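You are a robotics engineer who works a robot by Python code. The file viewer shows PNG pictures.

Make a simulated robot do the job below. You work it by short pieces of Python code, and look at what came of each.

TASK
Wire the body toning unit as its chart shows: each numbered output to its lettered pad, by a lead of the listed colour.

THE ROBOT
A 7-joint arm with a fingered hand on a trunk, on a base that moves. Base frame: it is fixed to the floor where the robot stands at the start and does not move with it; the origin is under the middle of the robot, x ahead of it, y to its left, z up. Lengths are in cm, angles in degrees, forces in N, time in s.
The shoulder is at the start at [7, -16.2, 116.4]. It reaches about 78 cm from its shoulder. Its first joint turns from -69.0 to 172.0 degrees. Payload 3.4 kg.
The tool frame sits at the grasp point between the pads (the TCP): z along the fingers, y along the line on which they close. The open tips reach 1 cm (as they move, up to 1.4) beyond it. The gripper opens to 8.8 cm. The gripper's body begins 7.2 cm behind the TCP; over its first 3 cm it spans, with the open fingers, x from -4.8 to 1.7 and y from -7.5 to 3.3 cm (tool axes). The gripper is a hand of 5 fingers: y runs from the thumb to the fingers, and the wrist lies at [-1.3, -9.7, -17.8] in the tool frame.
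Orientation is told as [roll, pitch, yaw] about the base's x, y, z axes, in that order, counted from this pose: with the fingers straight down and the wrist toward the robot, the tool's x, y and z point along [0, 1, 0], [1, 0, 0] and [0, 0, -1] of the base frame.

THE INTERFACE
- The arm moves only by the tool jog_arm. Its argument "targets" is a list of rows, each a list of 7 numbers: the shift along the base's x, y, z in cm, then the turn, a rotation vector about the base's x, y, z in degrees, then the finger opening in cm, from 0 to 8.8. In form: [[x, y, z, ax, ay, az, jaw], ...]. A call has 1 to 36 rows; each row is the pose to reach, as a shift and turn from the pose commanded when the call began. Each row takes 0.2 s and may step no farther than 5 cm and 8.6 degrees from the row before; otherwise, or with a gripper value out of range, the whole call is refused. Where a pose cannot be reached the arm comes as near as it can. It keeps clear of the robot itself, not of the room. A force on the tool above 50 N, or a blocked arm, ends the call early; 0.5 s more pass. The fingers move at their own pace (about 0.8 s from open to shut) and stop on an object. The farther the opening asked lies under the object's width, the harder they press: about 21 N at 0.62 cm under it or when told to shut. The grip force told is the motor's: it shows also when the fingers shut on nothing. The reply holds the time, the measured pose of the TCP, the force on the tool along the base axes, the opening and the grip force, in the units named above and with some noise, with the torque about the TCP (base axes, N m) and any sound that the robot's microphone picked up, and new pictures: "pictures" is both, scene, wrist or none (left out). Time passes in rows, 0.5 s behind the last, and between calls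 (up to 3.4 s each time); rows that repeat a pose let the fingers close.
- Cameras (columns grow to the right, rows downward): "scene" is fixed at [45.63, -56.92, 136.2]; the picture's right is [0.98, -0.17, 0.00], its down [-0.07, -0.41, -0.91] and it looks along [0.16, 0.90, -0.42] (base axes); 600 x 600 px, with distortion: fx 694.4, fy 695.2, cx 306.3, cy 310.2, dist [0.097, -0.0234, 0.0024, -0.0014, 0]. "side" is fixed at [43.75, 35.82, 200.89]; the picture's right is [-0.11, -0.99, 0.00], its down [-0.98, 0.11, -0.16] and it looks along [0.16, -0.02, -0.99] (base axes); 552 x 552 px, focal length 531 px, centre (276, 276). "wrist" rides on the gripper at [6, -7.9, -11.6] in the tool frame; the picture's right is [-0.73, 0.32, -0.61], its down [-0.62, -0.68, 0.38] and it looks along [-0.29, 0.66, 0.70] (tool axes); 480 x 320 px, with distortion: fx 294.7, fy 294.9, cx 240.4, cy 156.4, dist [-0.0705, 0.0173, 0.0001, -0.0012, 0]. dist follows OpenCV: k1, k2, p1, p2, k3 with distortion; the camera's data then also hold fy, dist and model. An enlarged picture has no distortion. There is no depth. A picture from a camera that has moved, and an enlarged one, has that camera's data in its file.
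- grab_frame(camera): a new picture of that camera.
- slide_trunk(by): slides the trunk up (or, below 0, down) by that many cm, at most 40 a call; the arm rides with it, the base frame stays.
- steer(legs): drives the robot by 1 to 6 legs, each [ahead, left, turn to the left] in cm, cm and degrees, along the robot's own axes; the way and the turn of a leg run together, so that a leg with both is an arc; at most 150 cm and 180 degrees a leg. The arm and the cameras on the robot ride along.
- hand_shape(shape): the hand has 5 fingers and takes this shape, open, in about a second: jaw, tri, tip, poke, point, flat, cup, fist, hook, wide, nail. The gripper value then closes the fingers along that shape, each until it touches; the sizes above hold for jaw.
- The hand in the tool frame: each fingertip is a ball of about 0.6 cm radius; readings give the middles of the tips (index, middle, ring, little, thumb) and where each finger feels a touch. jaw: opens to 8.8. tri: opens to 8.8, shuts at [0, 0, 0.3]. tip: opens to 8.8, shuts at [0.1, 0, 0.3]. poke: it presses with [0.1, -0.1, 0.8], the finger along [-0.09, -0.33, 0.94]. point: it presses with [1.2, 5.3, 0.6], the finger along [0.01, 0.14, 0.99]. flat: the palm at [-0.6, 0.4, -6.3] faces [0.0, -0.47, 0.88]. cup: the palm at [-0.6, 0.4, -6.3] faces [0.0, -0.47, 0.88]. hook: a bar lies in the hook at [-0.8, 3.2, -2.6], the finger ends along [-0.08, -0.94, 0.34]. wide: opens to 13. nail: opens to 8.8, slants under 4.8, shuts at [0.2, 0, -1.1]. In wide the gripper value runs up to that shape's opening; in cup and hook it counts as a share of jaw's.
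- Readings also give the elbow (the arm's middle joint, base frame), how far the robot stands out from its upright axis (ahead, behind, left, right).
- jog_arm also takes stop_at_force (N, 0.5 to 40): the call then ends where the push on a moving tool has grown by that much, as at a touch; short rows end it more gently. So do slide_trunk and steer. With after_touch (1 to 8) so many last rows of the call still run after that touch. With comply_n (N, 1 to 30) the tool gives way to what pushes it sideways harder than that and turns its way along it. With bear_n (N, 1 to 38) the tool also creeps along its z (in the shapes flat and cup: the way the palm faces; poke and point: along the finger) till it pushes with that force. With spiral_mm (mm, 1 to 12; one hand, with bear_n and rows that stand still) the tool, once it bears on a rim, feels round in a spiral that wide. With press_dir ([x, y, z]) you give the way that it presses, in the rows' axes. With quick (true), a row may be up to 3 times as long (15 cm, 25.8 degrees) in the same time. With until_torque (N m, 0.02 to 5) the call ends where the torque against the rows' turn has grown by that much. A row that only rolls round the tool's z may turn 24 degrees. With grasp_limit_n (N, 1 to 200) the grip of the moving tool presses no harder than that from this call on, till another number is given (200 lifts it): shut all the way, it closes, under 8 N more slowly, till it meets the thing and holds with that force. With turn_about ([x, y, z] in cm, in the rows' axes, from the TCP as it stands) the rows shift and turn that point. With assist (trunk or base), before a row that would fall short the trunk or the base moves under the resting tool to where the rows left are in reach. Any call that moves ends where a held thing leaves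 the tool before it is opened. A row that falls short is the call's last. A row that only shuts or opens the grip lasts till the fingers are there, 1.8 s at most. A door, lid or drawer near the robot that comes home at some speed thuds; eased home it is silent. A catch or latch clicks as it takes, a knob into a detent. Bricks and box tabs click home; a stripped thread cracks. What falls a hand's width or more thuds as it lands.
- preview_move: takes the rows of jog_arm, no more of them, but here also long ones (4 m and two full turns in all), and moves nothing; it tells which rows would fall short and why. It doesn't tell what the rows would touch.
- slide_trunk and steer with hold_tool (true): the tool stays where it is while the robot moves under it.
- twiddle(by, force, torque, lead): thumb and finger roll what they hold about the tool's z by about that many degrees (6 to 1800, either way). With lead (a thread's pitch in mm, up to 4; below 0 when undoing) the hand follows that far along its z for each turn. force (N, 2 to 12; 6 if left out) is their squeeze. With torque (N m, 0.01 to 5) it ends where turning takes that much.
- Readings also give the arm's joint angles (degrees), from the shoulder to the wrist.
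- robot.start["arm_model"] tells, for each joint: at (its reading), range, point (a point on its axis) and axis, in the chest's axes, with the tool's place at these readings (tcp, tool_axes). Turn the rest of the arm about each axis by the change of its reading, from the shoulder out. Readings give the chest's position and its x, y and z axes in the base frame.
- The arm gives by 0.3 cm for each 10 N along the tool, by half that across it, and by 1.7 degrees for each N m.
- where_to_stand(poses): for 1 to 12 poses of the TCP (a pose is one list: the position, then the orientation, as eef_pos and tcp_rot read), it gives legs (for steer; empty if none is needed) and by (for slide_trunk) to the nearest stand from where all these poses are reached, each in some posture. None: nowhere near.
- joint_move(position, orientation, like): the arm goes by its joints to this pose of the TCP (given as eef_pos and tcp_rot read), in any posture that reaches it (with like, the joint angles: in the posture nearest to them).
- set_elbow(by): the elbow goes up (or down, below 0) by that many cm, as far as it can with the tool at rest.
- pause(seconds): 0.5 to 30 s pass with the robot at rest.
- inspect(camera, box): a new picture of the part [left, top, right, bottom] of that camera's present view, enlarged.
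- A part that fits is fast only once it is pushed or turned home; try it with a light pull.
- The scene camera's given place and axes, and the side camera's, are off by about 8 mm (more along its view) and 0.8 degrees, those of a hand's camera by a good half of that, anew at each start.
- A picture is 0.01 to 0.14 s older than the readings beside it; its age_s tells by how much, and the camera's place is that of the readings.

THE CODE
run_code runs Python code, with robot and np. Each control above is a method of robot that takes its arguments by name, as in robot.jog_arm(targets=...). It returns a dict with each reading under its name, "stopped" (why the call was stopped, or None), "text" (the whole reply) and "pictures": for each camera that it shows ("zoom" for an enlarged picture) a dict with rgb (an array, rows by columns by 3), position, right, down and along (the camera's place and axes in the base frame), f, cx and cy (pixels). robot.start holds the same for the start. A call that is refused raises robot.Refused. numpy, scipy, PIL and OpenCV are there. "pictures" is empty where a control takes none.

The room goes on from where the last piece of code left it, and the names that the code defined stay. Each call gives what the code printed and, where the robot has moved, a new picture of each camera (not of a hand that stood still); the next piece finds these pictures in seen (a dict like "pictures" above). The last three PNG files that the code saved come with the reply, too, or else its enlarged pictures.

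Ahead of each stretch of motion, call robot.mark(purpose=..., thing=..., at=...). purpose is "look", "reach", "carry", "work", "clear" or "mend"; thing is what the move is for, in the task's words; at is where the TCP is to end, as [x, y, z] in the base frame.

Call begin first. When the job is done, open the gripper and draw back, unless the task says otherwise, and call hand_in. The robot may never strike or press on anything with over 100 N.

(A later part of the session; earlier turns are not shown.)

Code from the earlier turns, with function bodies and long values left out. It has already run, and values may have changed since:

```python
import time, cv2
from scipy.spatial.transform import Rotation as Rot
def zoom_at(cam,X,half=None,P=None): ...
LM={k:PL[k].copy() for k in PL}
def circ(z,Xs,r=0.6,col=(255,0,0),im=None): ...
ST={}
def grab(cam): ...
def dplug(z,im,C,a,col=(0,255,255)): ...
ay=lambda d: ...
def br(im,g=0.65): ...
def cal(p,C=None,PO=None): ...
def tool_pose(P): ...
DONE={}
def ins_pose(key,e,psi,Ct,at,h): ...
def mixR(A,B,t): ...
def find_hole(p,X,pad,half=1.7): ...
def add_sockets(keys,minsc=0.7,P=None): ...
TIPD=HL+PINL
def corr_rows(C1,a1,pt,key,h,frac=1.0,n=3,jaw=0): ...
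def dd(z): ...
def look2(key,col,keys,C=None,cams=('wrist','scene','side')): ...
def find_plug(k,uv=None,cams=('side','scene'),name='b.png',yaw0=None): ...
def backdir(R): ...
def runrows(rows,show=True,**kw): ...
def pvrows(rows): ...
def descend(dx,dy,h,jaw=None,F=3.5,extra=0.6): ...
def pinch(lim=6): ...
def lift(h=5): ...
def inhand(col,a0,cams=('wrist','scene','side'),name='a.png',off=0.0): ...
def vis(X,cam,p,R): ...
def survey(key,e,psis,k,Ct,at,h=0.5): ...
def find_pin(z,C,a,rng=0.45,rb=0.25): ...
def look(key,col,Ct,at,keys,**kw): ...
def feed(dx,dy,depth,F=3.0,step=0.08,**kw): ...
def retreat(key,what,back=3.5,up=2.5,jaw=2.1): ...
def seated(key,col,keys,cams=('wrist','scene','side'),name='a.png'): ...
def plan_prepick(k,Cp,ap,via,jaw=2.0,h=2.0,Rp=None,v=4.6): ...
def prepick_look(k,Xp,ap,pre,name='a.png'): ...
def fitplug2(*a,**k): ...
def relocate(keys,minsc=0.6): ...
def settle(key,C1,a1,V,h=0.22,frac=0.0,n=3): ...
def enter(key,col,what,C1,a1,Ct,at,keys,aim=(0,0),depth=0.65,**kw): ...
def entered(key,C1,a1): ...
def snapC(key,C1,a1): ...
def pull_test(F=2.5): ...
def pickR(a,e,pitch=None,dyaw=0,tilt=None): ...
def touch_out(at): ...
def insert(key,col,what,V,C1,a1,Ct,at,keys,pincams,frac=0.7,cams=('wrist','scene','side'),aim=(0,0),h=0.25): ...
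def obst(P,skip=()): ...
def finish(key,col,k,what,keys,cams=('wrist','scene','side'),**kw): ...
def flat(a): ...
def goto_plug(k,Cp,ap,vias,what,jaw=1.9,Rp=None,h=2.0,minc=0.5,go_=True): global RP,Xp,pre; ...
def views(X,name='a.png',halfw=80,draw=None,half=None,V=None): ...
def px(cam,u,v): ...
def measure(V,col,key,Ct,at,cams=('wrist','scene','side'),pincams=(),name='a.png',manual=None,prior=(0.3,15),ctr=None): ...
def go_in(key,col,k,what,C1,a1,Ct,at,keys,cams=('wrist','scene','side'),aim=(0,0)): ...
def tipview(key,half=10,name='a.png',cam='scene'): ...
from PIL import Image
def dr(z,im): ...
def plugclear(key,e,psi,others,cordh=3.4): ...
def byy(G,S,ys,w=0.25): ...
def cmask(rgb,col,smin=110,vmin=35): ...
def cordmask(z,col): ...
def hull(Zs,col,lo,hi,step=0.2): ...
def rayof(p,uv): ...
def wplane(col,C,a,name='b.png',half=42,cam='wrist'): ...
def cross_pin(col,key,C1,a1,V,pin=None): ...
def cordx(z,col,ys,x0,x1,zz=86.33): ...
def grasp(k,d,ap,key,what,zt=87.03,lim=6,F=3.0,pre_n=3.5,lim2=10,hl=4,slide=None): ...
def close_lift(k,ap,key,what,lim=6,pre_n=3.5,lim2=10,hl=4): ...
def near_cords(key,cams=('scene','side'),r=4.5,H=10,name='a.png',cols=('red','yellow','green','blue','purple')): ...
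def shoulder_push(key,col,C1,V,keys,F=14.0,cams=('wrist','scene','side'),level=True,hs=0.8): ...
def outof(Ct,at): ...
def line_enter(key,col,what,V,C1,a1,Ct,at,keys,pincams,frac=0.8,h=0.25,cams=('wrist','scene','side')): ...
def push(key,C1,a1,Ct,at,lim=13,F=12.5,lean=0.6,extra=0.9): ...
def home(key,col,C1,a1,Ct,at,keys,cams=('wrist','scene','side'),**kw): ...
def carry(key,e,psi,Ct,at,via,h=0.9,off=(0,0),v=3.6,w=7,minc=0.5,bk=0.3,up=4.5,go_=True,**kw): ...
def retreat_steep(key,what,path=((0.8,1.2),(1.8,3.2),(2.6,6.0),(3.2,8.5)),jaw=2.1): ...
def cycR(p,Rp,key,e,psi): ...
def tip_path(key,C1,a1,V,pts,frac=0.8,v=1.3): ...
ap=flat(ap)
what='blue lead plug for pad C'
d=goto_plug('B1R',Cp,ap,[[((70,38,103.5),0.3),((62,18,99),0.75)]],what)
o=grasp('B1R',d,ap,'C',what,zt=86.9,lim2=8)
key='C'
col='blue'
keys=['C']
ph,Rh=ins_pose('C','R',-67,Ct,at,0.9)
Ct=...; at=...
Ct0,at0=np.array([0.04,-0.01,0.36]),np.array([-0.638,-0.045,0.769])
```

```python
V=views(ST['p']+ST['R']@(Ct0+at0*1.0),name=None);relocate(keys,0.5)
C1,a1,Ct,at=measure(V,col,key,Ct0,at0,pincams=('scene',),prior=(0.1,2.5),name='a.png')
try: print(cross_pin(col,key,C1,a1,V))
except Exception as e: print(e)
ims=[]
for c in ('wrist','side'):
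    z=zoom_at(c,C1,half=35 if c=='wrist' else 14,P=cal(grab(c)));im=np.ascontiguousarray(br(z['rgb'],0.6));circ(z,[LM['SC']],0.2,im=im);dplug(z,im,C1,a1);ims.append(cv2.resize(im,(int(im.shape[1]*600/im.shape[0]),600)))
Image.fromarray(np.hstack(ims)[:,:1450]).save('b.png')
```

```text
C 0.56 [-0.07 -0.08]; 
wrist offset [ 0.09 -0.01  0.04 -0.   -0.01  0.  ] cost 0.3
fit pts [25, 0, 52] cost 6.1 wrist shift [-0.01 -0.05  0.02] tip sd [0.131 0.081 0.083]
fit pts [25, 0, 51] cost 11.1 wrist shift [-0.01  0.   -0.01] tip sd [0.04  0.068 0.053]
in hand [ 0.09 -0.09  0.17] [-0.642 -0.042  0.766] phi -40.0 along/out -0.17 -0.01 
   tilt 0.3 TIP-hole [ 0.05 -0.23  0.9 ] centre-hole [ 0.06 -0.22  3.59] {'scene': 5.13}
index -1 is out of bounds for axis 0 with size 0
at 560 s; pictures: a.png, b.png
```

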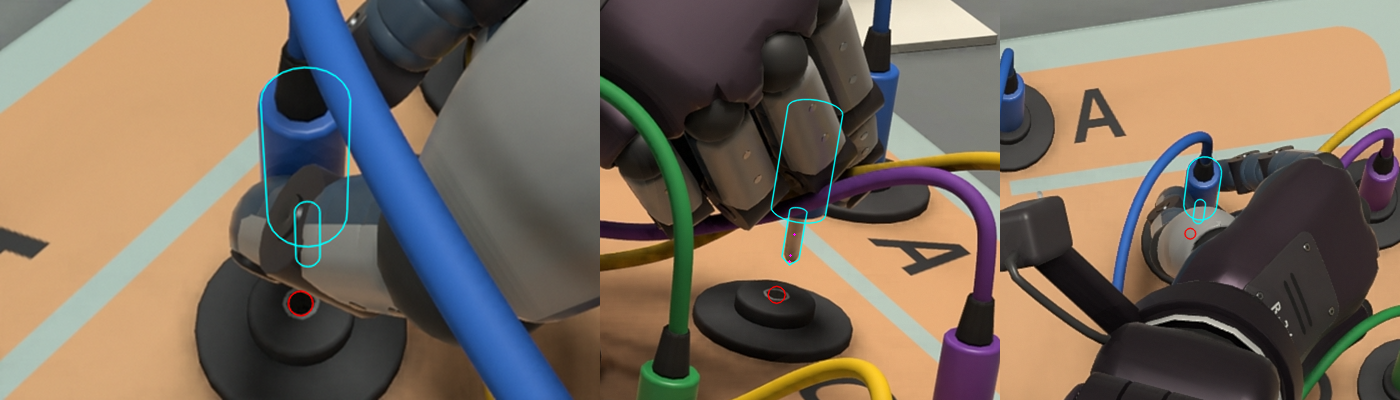

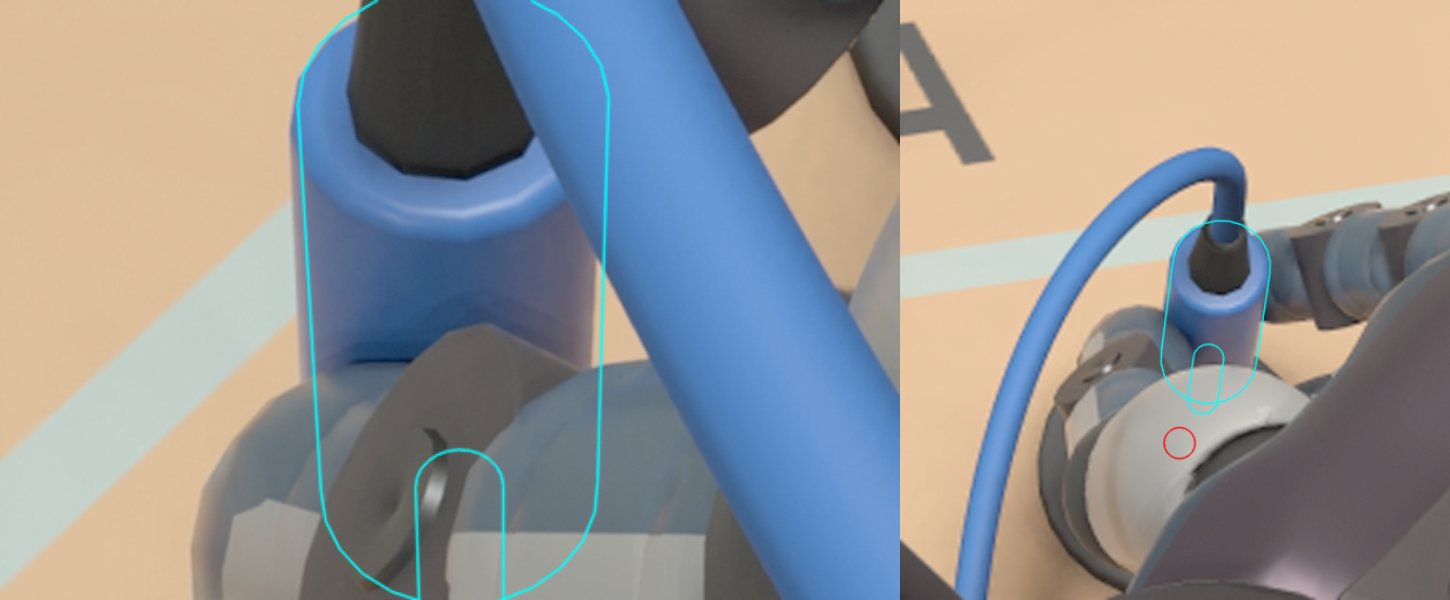

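```python
settle(key,C1,a1,V,h=0.22,frac=0)
V=views(ST['p']+ST['R']@(Ct+at*1.0),name=None);relocate(keys,0.5)
C1,a1,Ct,at=measure(V,col,key,Ct,at,pincams=('scene',),prior=(0.1,2.5),name='a.png')
z=tipview('C',8,'b.png')
```

```text
t 560.5 pos [93.0, 22.75, 92.23] rot [39.8, -2.6, -67.2] F [1.2, -0.8, -0.2] T [-0.01, 0.03, 0.02] gap 0.43 grip 3.4 stop None
   tips [0.0, 0.98, 0.39] [-0.01, -1.12, 0.23] q [44.7, 16.6, 64.9, 43.9, -40.3, -27.0, 59.8] elbow [53.97, 36.98, 111.1] base [15.6, 46.05, 30.3] chest 130.88
   >> touch: [[-0.02, 0.6, 0.37], -, -, -, [0.01, -0.57, 0.3]]
   >> joints allow a turn about the tool's z of: [30.0, -40.0]
C 0.26 [ 0.49 -0.38]; 
no landmarks
fit pts [30, 3, 48] cost 7.7 wrist shift [ 0.05  0.06 -0.01] tip sd [0.128 0.08  0.07 ]
fit pts [29, 0, 44] cost 7.1 wrist shift [0.05 0.04 0.  ] tip sd [0.031 0.051 0.049]
in hand [0.03 0.01 0.22] [-0.664 -0.01   0.747] phi -41.6 along/out -0.09 -0.03 
   tilt 2.8 TIP-hole [-0.16 -0.13  0.29] centre-hole [-0.12 -0.01  2.97] {'scene': 5.61}
hole px [296.2 350. ]
at 561 s; pictures: scene, wrist, side, a.png, b.png
```

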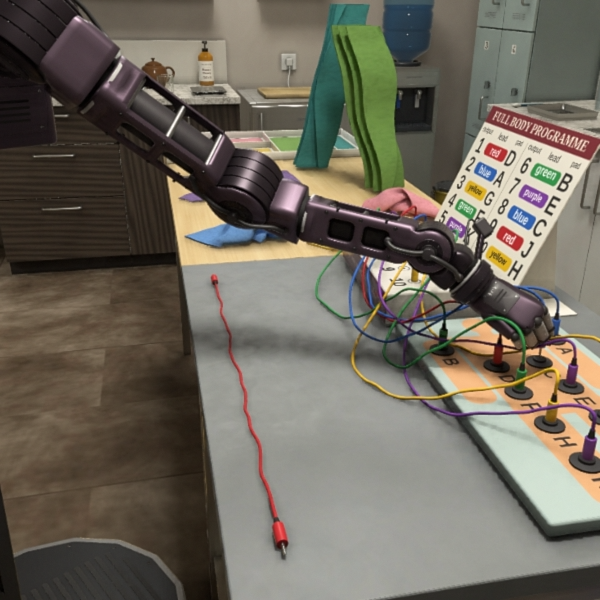

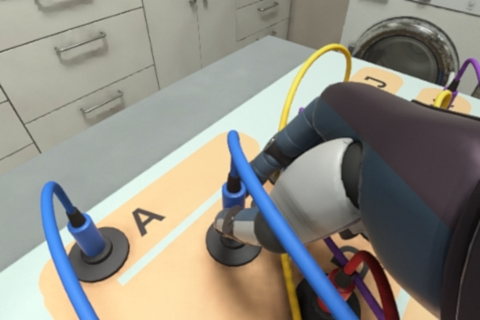

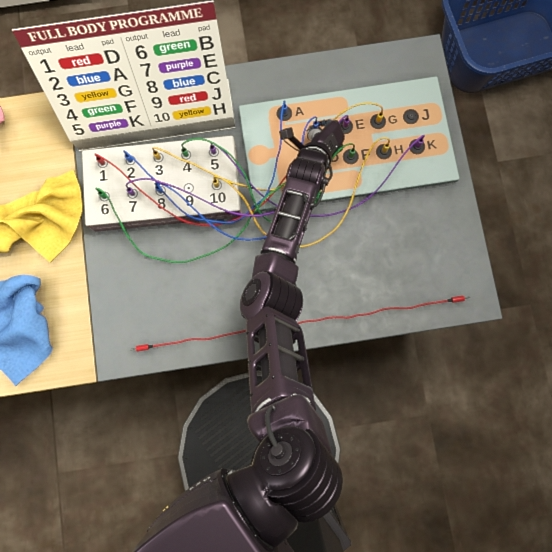

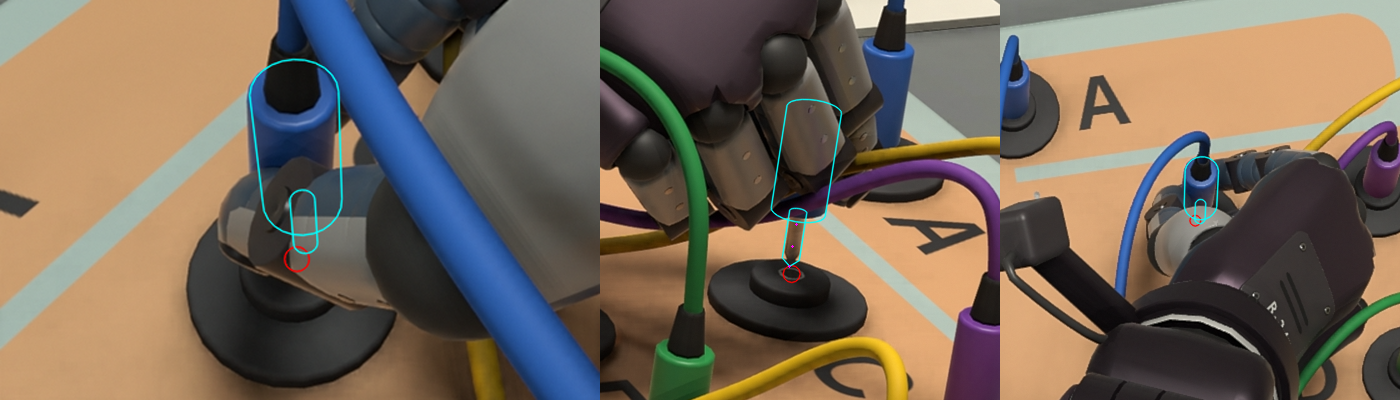

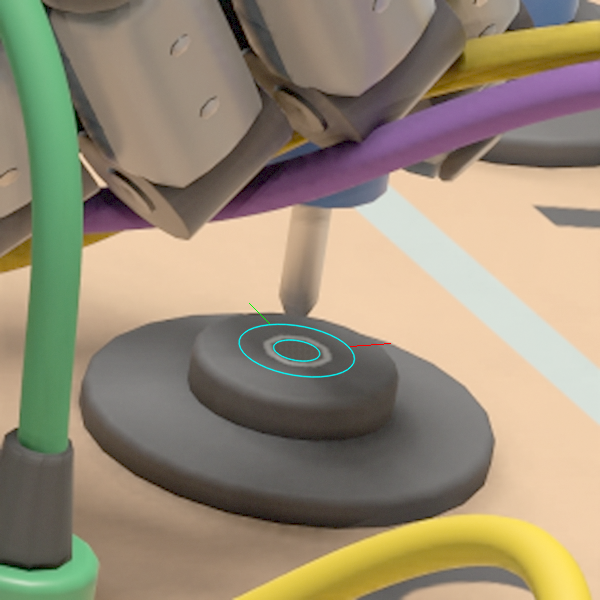

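```python
a1=np.array([-0.01,-0.015,-1.]);a1/=np.linalg.norm(a1);C1=LM['SC']+[-0.05,-0.03,0.28]-a1*TIPD
pt,Rt=tool_pose(V['wrist']);Ct,at=Rt.T@(C1-pt),Rt.T@a1;print(Ct,at)
V,C1,a1,Ct,at=enter(key,col,what,C1,a1,Ct,at,keys,name='a.png',prior=(0.1,2.5),depth=0.75)
print(entered(key,C1,a1),outof(Ct,at),touch_out(at));z=tipview('C',8,'b.png')
```

```text
[0.05564421 0.04277021 0.25307247] [-0.65057153 -0.0354771   0.75861589]
t 563.3 pos [93.01, 22.83, 91.66] rot [39.7, -2.6, -67.2] F [-0.9, -0.3, -1.2] T [0.01, 0.01, 0.0] gap 0.53 grip 5.0 stop stopped in row 11: the force on the tool changed by as much as was asked; the commanded pose now lies on the row's line, as far along as the tool got
   tips [0.04, 0.8, 0.36] [-0.09, -1.23, 0.28] q [44.9, 17.2, 65.2, 41.8, -42.0, -25.7, 61.5] elbow [53.81, 36.64, 111.06] base [15.6, 46.05, 30.3] chest 130.88
   >> touch: [[0.03, 0.5, 0.45], -, -, -, [0.06, -0.86, 0.26]]
   >> joints allow a turn about the tool's z of: [30.0, -40.0]
   >> stopped in row 11: the force on the tool changed by as much as was asked; the commanded pose now lies on the row's line, as far along as the tool got
C 0.26 [0.01 0.81]; 
no landmarks
fit pts [26, 0, 53] cost 9.0 wrist shift [ 0.   -0.02  0.01] tip sd [0.135 0.078 0.086]
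in hand [-0.02 -0.1   0.24] [-0.676  0.027  0.736] phi -42.6 along/out -0.06 -0.05 
   tilt 5.2 TIP-hole [-0.17 -0.12 -0.28] centre-hole [-0.13  0.12  2.4 ] {}
True -0.048702835589575805 0.17
hole px [296.2 350. ]
at 563 s; pictures: scene, wrist, side, a.png, b.png
```

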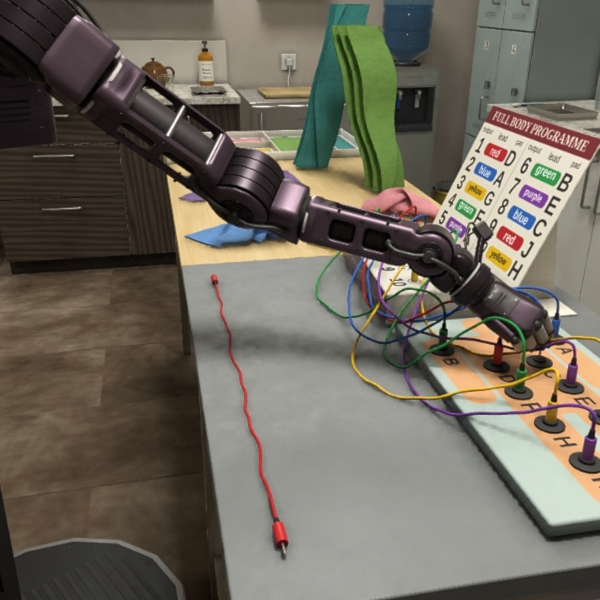

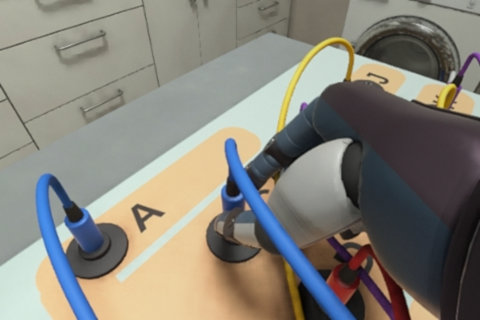

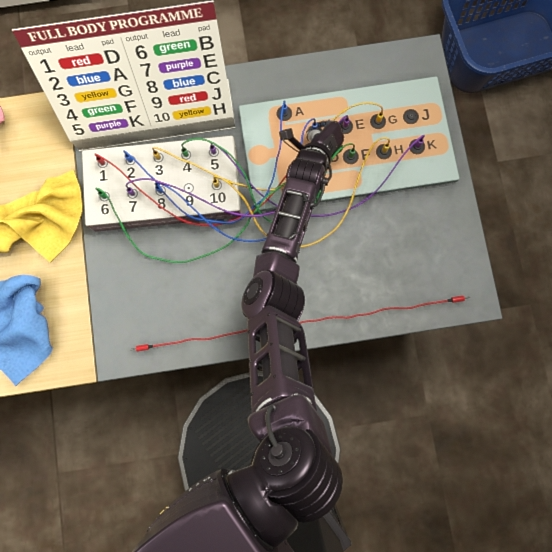

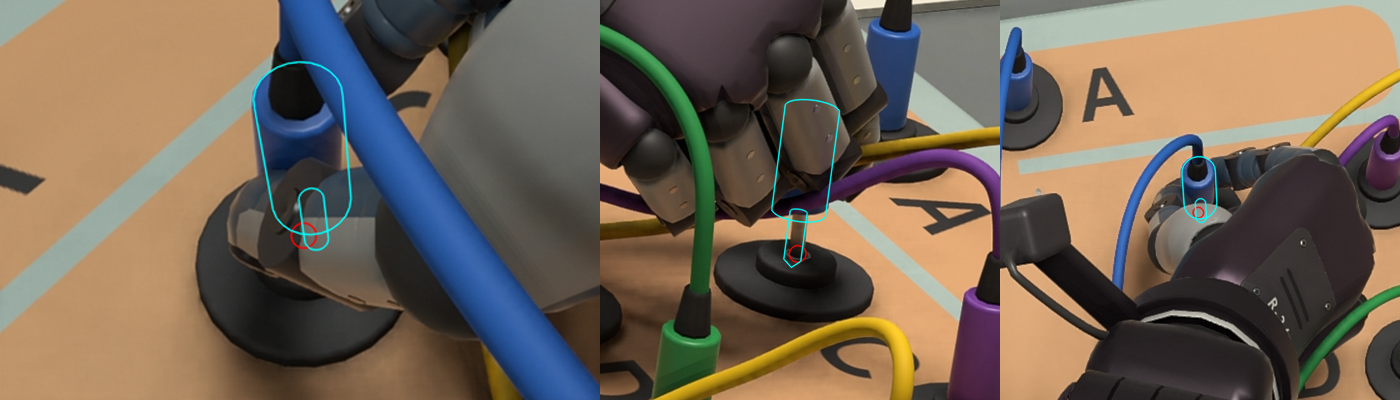

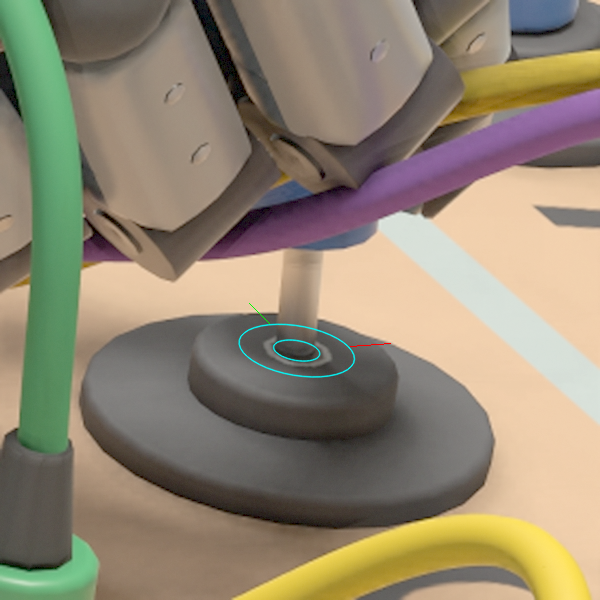

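```python
S=LM['SC'];z=zoom_at('scene',S+[0,0,0.4],half=6,P=cal(grab('scene')));im=br(z['rgb'],0.45)
z2=zoom_at('side',S+[0,0,3],half=14,P=cal(grab('side')));im2=np.ascontiguousarray(br(z2['rgb'],0.6));dplug(z2,im2,S+[0,0,2.5],np.array([0,0,-1.]))
Image.fromarray(np.hstack([im,cv2.resize(im2,(600,600))])).save('a.png')
r=robot.pause(seconds=0.5) if False else None
print(ST['r']['ft_force'])
```

```text
[-0.9, -0.3, -1.2]
at 563 s; pictures: a.png
```

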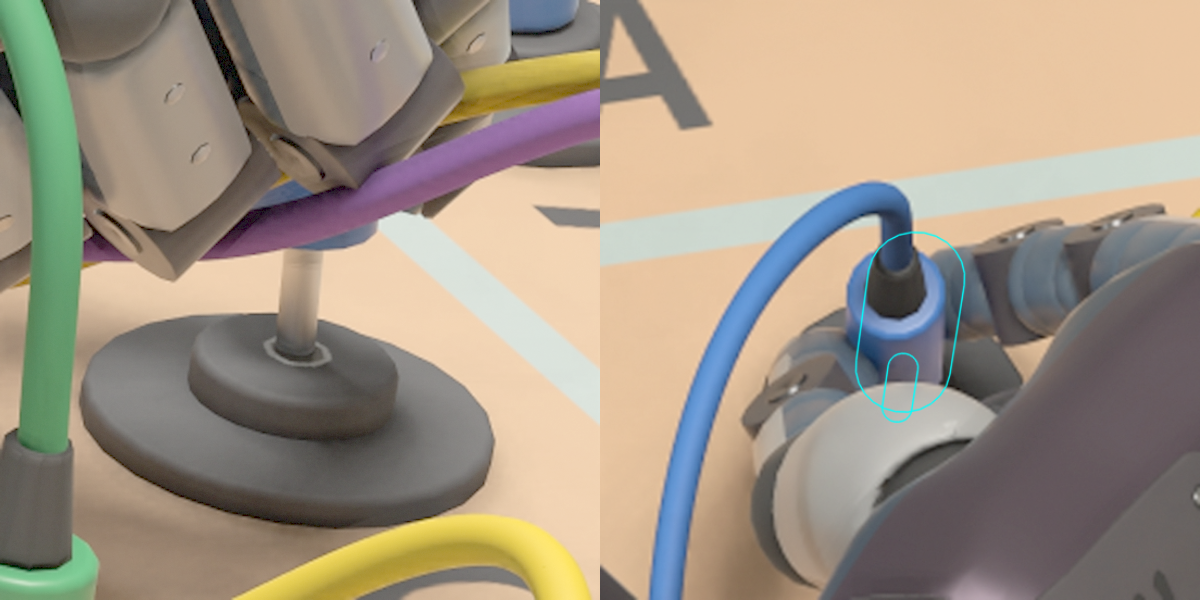

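```python
C1=S+[-0.1,0.14,2.42];a1=S+[0,0,-0.27]-C1;a1/=np.linalg.norm(a1)
sn,(V,C1,a1,Ct,at)=home(key,col,C1,a1,Ct,at,keys,lim=14,F=13,extra=1.0)
z=tipview('C',8,'c.png')
```

```text
lean [ 0.07 -0.15] depth 2.09
t 566.9 pos [93.09, 22.6, 90.32] rot [39.9, -2.6, -67.2] F [-2.2, 1.1, 4.1] T [0.0, 0.03, 0.05] gap 0.35 grip 13.9 stop stopped in row 14: the force on the tool changed by as much as was asked; the commanded pose now lies on the row's line, as far along as the tool got
   tips [0.04, 0.8, 0.36] [0.12, -1.1, 0.23] q [45.5, 20.2, 66.3, 33.6, -49.2, -21.0, 68.7] elbow [54.42, 34.88, 111.9] base [15.6, 46.05, 30.3] chest 130.9
   >> touch: [[0.12, 0.45, 0.4], -, -, -, [0.01, -0.79, 0.25]]
   >> joints allow a turn about the tool's z of: [20.0, -30.0]
   >> heard: snap
   >> stopped in row 14: the force on the tool changed by as much as was asked; the commanded pose now lies on the row's line, as far along as the tool got
SNAP True
C 0.34 [-0.81  0.75]; 
no landmarks
fit pts [41, 1, 46] cost 9.3 wrist shift [-0.03  0.03 -0.04] tip sd [0.134 0.093 0.113]
in hand [ 0.16 -0.14  0.11] [-0.692 -0.056  0.72 ] phi -43.9 along/out -0.19 -0.07 
   tilt 4.1 TIP-hole [-0.2  -0.13 -1.47] centre-hole [-0.01 -0.08  1.21] {}
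hole px [296.2 350. ]
at 567 s; pictures: scene, wrist, side, b.png, c.png
```

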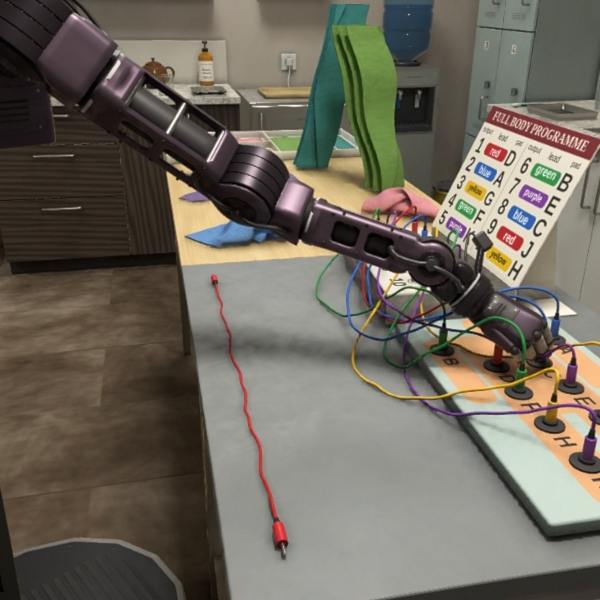

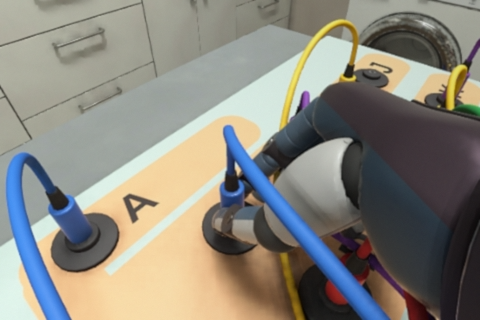

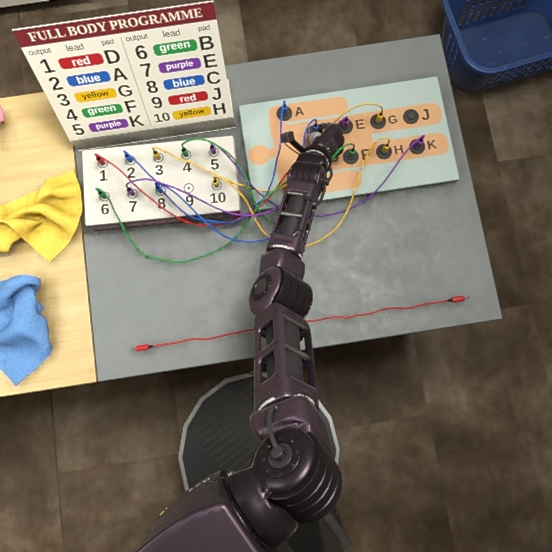

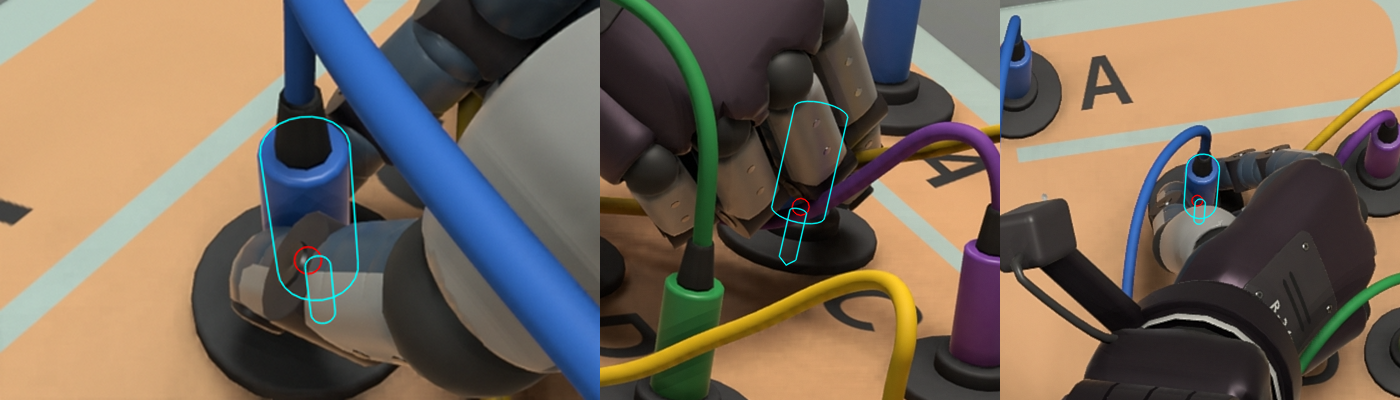

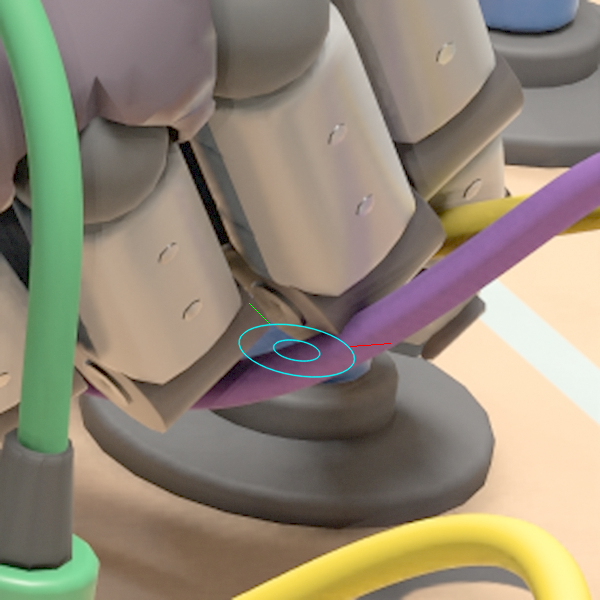

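```python
pull_test();r=retreat_steep(key,what,path=((0.8,1.2),(1.8,3.2),(2.8,6.2),(3.8,9.5),(5,12.5)));print(r['eef_pos'],r['ft_force'],r['stopped'])
C,a=seated(key,col,[],name='c.png')
```

```text
pull: F [0.5, -0.9, -0.6] pos [93.05, 22.56, 90.37] stopped in row 4:  []
clearance [(0.97, 'plugD', 'lDIP', 1), (1.26, 'board', 'tTip', 0), (1.37, 'plugF', 'lMCP', 0), (1.92, 'padD', 'lDIP', 0)]
[88.39, 20.81, 102.89] [0.7, 0.6, -0.5] None

no landmarks
fit pts [53, 31, 57] cost 9.8 wrist shift [-0.03 -0.02 -0.03] tip sd [0.028 0.038 0.017]
SEATED? C centre-hole [-0.01  0.02  1.29] tilt 3.0
at 571 s; pictures: scene, wrist, side, c.png
```

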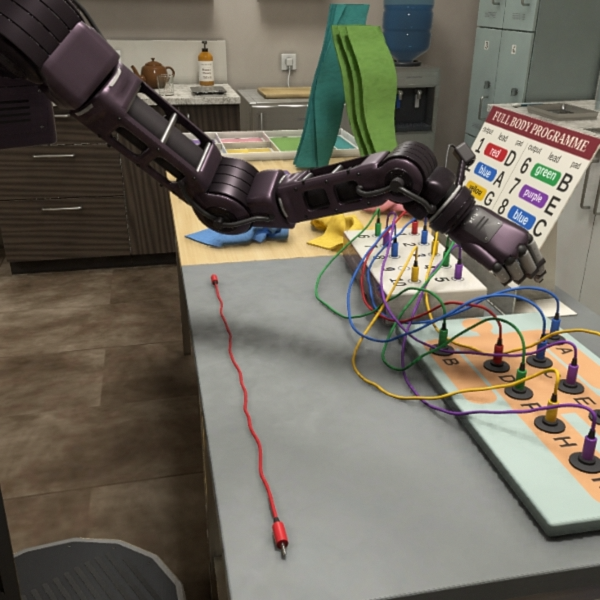

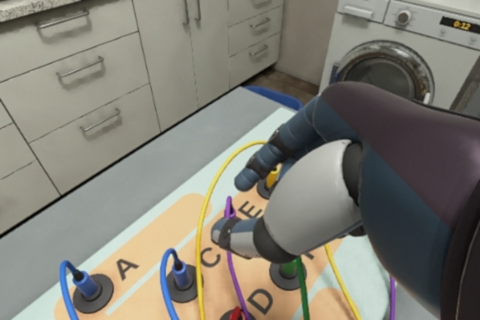

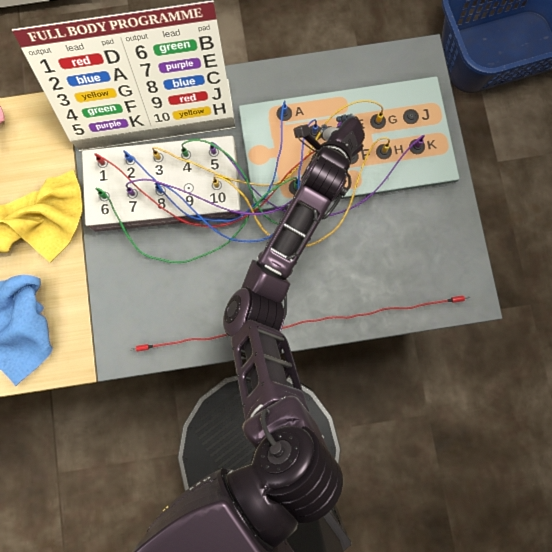

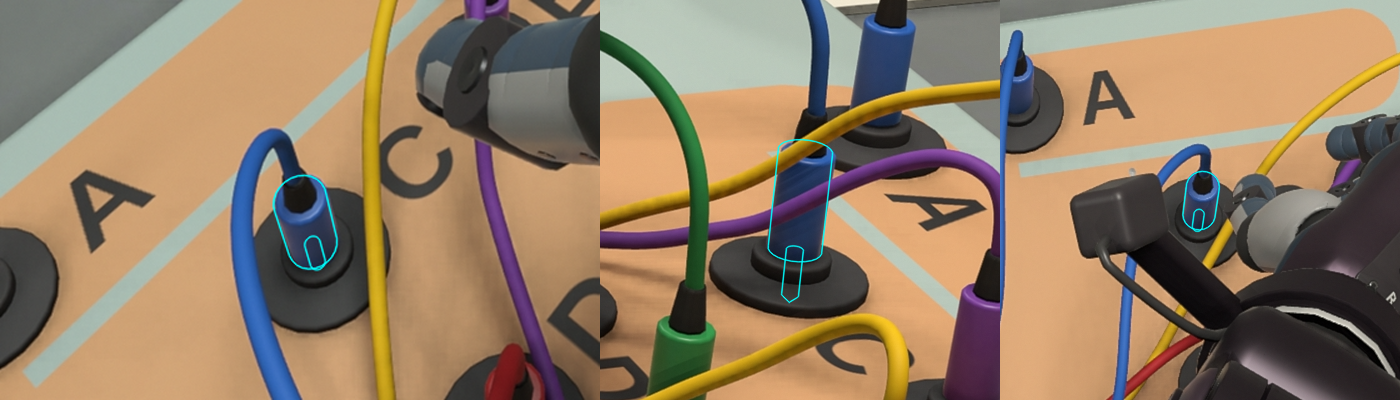

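```python
DONE['C']='B1R'
Cp,ap=find_plug('R1L',uv=(142,348),cams=('side','scene'),name='b.png');ap=flat(ap);print(Cp,ap)
V=views(LM['S9']+[0,0,2],name='a.png')
```

```text
fit red [49.93 65.11 86.5 ] [-0.033  0.999  0.032] pts [104, 97] cost/pt 1.35
R1L [49.93 65.11 86.5 ] yaw 91.9 was [49.91 65.05 86.92]
[49.92725621 65.1097319  86.49736916] [-0.03326816  0.99944646  0.        ]
at 571 s; pictures: b.png, a.png
```

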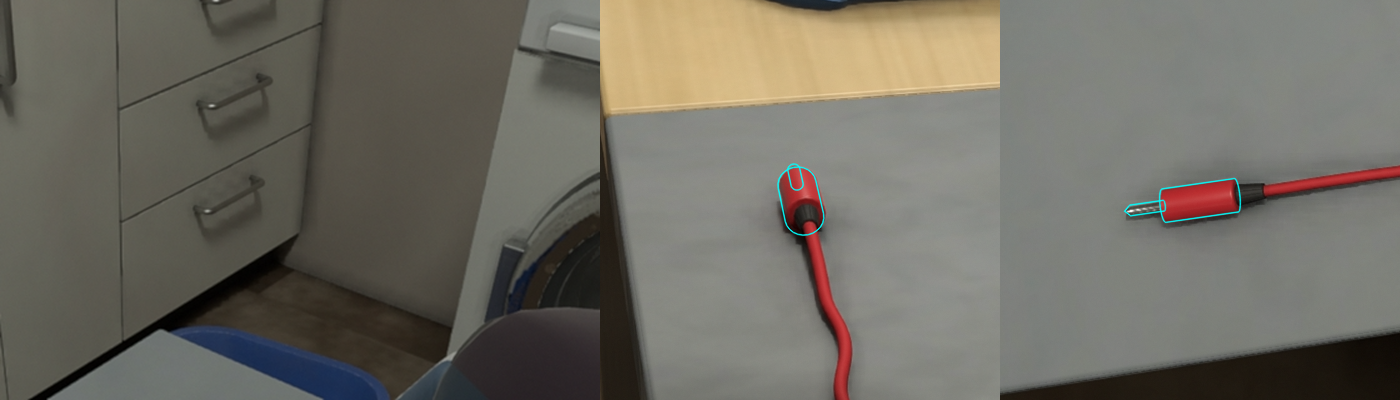

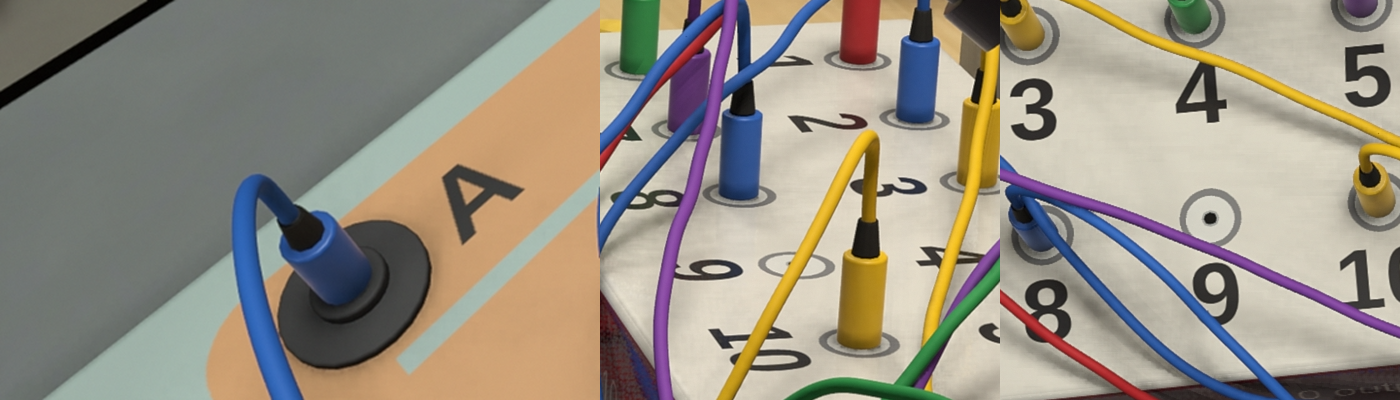

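```python
near_cords('9',r=7,H=11,name='a.png')
S=LM['S9'];Z=[zoom_at(c,S+[0,0,3],half=70,P=cal(grab(c))) for c in ('scene','side')]
for cc in ('purple','blue','yellow','red'):
    print(cc);G=hull(Z,cc,S+[-10,-12,-5],S+[5,8,11],0.15);byy(G,S,[-10,-8,-6,-4,-2,0,2,4,6])
stn=(ST['base'][0],ST['base'][1],ST['base'][2],ST['r']['chest position'][2])
Ct,at=np.array([0,-0.03,0.44]),np.array([0.83,0.03,0.55]);at/=np.linalg.norm(at)
survey('9','L',[45,55,62,70,78,85,95],'R1L',Ct,at)
```

```text
red n 423 nearest [-5.5  3.8  0.7] from [-7.   1.1 -0.8] to [-3.2  6.8  2.1]
red n 93 nearest [-5.3  5.3  8.8] from [-6.8  3.8  9.6] to [-3.8  6.9  8.4]
yellow n 68 nearest [6.7 5.  2.2] from [6.7 5.  2.2] to [7.  5.9 0.4]
yellow n 1053 nearest [ 4.  -1.9  4.3] from [ 1.6 -7.   0.4] to [7.  4.2 4.8]
yellow n 376 nearest [ 0.8 -5.2 -0.2] from [-0.8 -6.6  2.5] to [ 0.8 -5.2 -0.2]
yellow n 201 nearest [-0.8 -5.7  4.3] from [-0.7 -7.   6.6] to [-1.  -5.7  4.6]
green n 114 nearest [ 6.7 -0.6  1.3] from [ 6.7 -0.7  2.1] to [7. 0. 1.]
blue n 124 nearest [-2.3  2.3  7. ] from [-7.  -1.9  4.3] to [-1.6  3.6  6.7]
blue n 429 nearest [-2.6  1.5  4.3] from [-7.  -3.7 -0.8] to [-1.3  5.6  3.1]
blue n 226 nearest [-1.3  2.3  1.3] from [-1.7  2.   1.8] to [0.2 5.  2.8]
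blue n 192 nearest [-2.8  3.8  5.4] from [-7.  -0.4  3. ] to [-1.4  5.7  5.5]
blue n 541 nearest [-1.6  2.7  4.5] from [-1.6  2.7  4.5] to [ 0.5  6.9 -0.5]
purple n 2271 nearest [-2.2  0.8  6.1] from [-6.1 -7.   2.5] to [-0.2  6.9  7.9]
purple n 49 nearest [ 7.  -5.8  2.4] from [ 6.8 -6.6  2.5] to [ 7.  -5.8  2.4]
purple n 33 nearest [ 6.7 -6.7  6.1] from [ 6.5 -7.   6.1] to [ 7.  -6.6  5.7]
purple n 48 nearest [ 5.9 -6.   5.1] from [ 5.6 -6.9  5.7] to [ 6.1 -5.8  5.4]
purple
  dy -10 [([2.6, 4.9], 4), ([-6.4, -0.4], 405), ([-5.2, -4.6], 3), ([-8.5, 7.8], 1)]
  dy -8 [([-6.3, 2.1], 51), ([-4.7, -4.2], 69), ([-7.6, 7.3], 1)]
  dy -6 [([-5.6, 3.0], 42)]
  dy -4 [([-4.5, 3.9], 47), ([-5.1, 6.4], 45)]
  dy -2 [([-3.8, 5.8], 109)]
  dy 0 [([-3.5, 8.7], 32), ([-2.7, 5.8], 53)]
  dy 2 [([-2.6, 9.2], 22), ([-1.9, 6.8], 63)]
  dy 4 [([-1.5, 8.8], 20), ([-1.1, 7.1], 43)]
  dy 6 [([-0.3, 7.8], 46)]
blue
  dy -10 [([-6.5, -3.7], 27), ([-9.6, 6.6], 32), ([-9.0, 4.4], 47)]
  dy -8 [([-9.5, 5.1], 29), ([-8.0, -0.5], 294), ([-6.7, -4.1], 1)]
  dy -6 [([-9.0, 4.3], 31), ([-7.4, -1.5], 312)]
  dy -4 [([-6.9, -2.1], 429), ([-9.3, 1.9], 72), ([-8.4, 3.6], 45)]
  dy -2 [([-7.5, 3.5], 80), ([-6.5, -1.8], 381)]
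  dy 0 [([-6.0, -1.9], 179), ([-4.0, -3.9], 1), ([-6.9, 2.8], 37), ([-4.6, 3.1], 38), ([-4.9, 5.5], 44)]
  dy 2 [([-2.8, 6.7], 36), ([-2.6, 4.2], 12), ([-1.7, 3.5], 4), ([-1.6, 1.9], 25), ([-5.2, 3.7], 45), ([-4.9, 1.2], 54), ([-3.7, -4.2], 1)]
  dy 4 [([-2.5, 2.7], 41), ([-2.7, 5.5], 37), ([-0.2, 2.3], 86), ([-0.7, 4.6], 29)]
  dy 6 [([-1.2, 5.8], 6), ([1.0, 4.6], 9), ([0.0, 1.2], 368), ([0.0, 4.4], 94), ([-0.6, 3.3], 4)]
yellow
  dy -10 [([0.9, -1.2], 87), ([1.9, -4.6], 10), ([-2.7, 5.5], 55), ([-1.6, 6.5], 114), ([-1.7, 2.6], 164), ([-1.0, 4.1], 8)]
  dy -8 [([-0.9, 6.0], 110), ([-0.3, 3.2], 6), ([1.2, 1.2], 26), ([1.4, -0.6], 4), ([1.7, -2.7], 147), ([2.3, -5.0], 4)]
  dy -6 [([2.3, -3.6], 57), ([2.1, 1.1], 64), ([-0.6, 4.5], 161), ([-0.2, 1.1], 276)]
  dy -4 [([3.2, 1.9], 55)]
  dy -2 [([4.2, 3.0], 75)]
  dy 0 [([4.8, 4.0], 39)]
red
  dy -10 [([-9.7, 5.2], 39), ([-6.9, -3.9], 23)]
  dy -8 [([-9.5, 2.8], 45), ([-7.6, -3.7], 16)]
  dy -6 [([-9.0, 0.1], 78), ([-8.5, -2.0], 1), ([-7.9, -3.8], 51), ([-8.3, -2.6], 1)]
  dy -4 [([-8.1, -2.9], 152)]
  dy -2 [([-7.7, -3.2], 178)]
  dy 0 [([-7.3, -2.5], 126)]
  dy 2 [([-6.7, -0.9], 116)]
  dy 4 [([-5.5, 0.9], 41), ([-6.7, 9.5], 3)]
  dy 6 [([-4.8, 8.7], 16), ([-4.0, 1.7], 19)]
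45 margin 2 scene tip/base 1.68 0.55 side tip/top -0.57 0.9 [(0.43, 'plug8', 'iPIP'), (1.07, 'unit', 'iDIP')]
55 margin 4 scene tip/base 1.62 0.46 side tip/top -0.43 0.89 [(0.74, 'plug8', 'iPIP'), (1.07, 'unit', 'iDIP')]
62 margin 6 scene tip/base 1.59 0.41 side tip/top -0.3 0.73 [(1.07, 'unit', 'iDIP'), (1.12, 'plug8', 'iPIP')]
70 margin 9 scene tip/base 1.57 0.37 side tip/top -0.15 0.54 [(1.07, 'unit', 'iDIP'), (1.47, 'plug8', 'mPIP')]
78 margin 12 scene tip/base 1.56 0.35 side tip/top 0.0 0.32 [(1.07, 'unit', 'iDIP'), (1.72, 'plug8', 'mPIP')]
85 margin 13 scene tip/base 1.56 0.36 side tip/top 0.14 0.13 [(1.07, 'unit', 'iDIP'), (2.01, 'plug8', 'mPIP')]
95 margin 14 scene tip/base 1.58 0.38 side tip/top -0.32 -0.14 [(1.07, 'unit', 'iDIP'), (2.41, 'plug10', 'tIP')]
at 571 s; pictures: a.png
```

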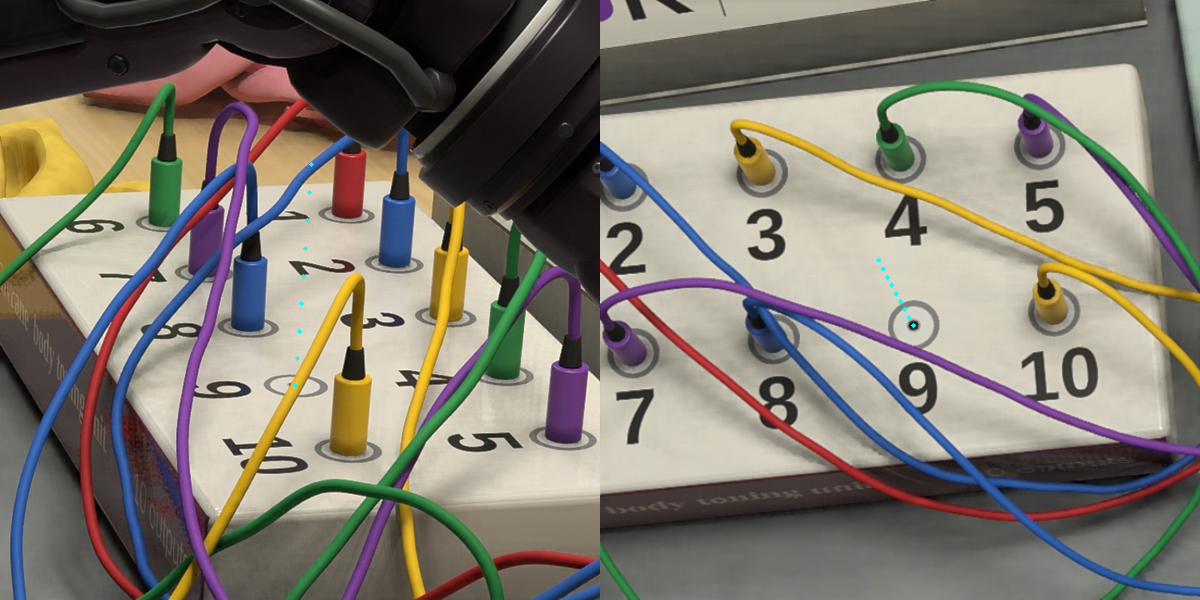

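```python
what='red lead plug for output 9'
Rp=pickR(ap,'L');print(np.degrees(Rot.from_matrix(Rp@ST['R'].T).magnitude()))
for vias in ([((76,28,104.5),0.25),((60,48,102),0.7)],[((72,28,104),0.3),((56,50,100),0.8)],[((74,32,105),0.3),((58,52,100),0.8)]):
    goto_plug('R1L',Cp,ap,[vias],what,go_=False)
Image.new('RGB',(8,8)).save('a.png')
```

```text
69.08127676053543
clearance [(2.13, 'table', 'tTip', 16), (9.63, 'plugD', 'iTip', 0), (9.95, 'plugB', 'tTip', 1), (11.42, 'plugF', 'rPIP', 0)]
via [((76, 28, 104.5), 0.25), ((60, 48, 102), 0.7)] 17 rows; at pick [(0.71, 'table', 'lPIP'), (9.0, 'R1R', 'iTip'), (9.0, 'board', 'iTip')]
clearance [(2.13, 'table', 'tTip', 16), (9.49, 'plugD', 'iTip', 0), (9.74, 'plugB', 'tTip', 1), (11.08, 'plugF', 'iTip', 0)]
via [((72, 28, 104), 0.3), ((56, 50, 100), 0.8)] 17 rows; at pick [(0.71, 'table', 'lPIP'), (9.0, 'R1R', 'iTip'), (9.0, 'board', 'iTip')]
clearance [(2.13, 'table', 'tTip', 15), (9.65, 'plugD', 'iTip', 0), (9.9, 'plugB', 'tTip', 1), (11.62, 'plugF', 'rPIP', 0)]
via [((74, 32, 105), 0.3), ((58, 52, 100), 0.8)] 16 rows; at pick [(0.71, 'table', 'lPIP'), (9.0, 'R1R', 'iTip'), (9.0, 'board', 'iTip')]
at 571 s; pictures: scene, wrist, side, a.png
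```

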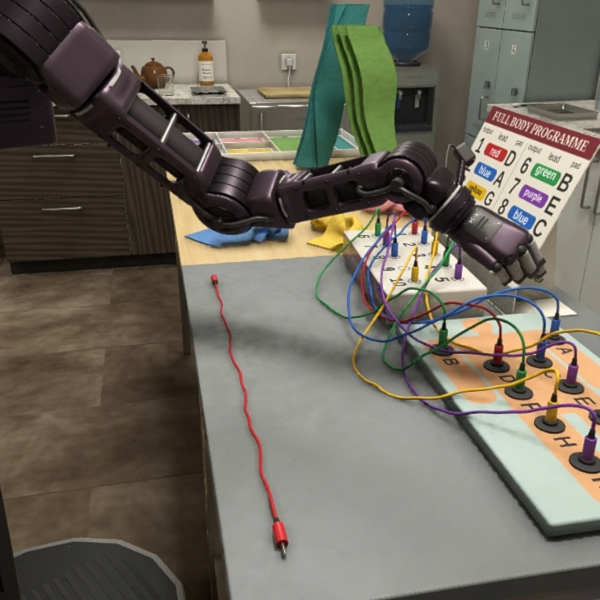

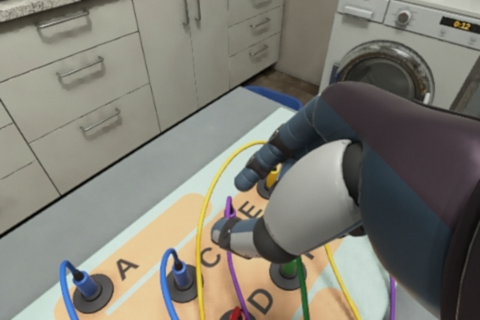

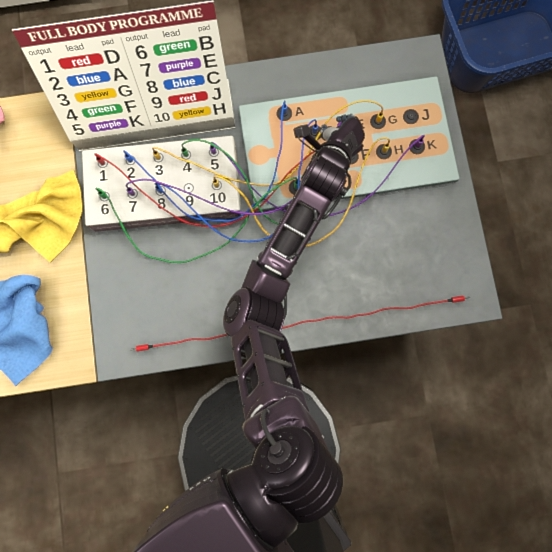

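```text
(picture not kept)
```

```python
d=goto_plug('R1L',Cp,ap,[[((74,32,104.5),0.3),((58,52,100),0.8)]],what)
```

```text
clearance [(2.13, 'table', 'tTip', 15), (9.52, 'plugD', 'iTip', 0), (9.65, 'plugB', 'tTip', 1), (11.51, 'plugF', 'rPIP', 0)]
via [((74, 32, 104.5), 0.3), ((58, 52, 100), 0.8)] 16 rows; at pick [(0.71, 'table', 'lPIP'), (9.0, 'R1R', 'iTip'), (9.0, 'board', 'iTip')]
t 576.8 pos [50.0, 65.13, 89.25] rot [38.9, 1.1, 2.2] F [0.3, -0.3, 0.4] T [-0.03, -0.01, 0.01] gap 2.12 grip 0.0 stop None
   tips [-0.01, 1.42, 0.28] [-0.05, -1.58, 0.25] q [-10.4, 14.1, -32.4, 117.0, -16.3, -54.4, 83.1] elbow [29.76, 28.75, 100.64] base [15.6, 46.05, 30.3] chest 130.85
   >> joints allow a turn about the tool's z of: [30.0, -330.0]
cam tool [49.99 65.17 89.23] reading [50.   65.13 89.25] to go [-0.06 -0.27 -0.12]
at 577 s; pictures: scene, wrist, side, a.png
```

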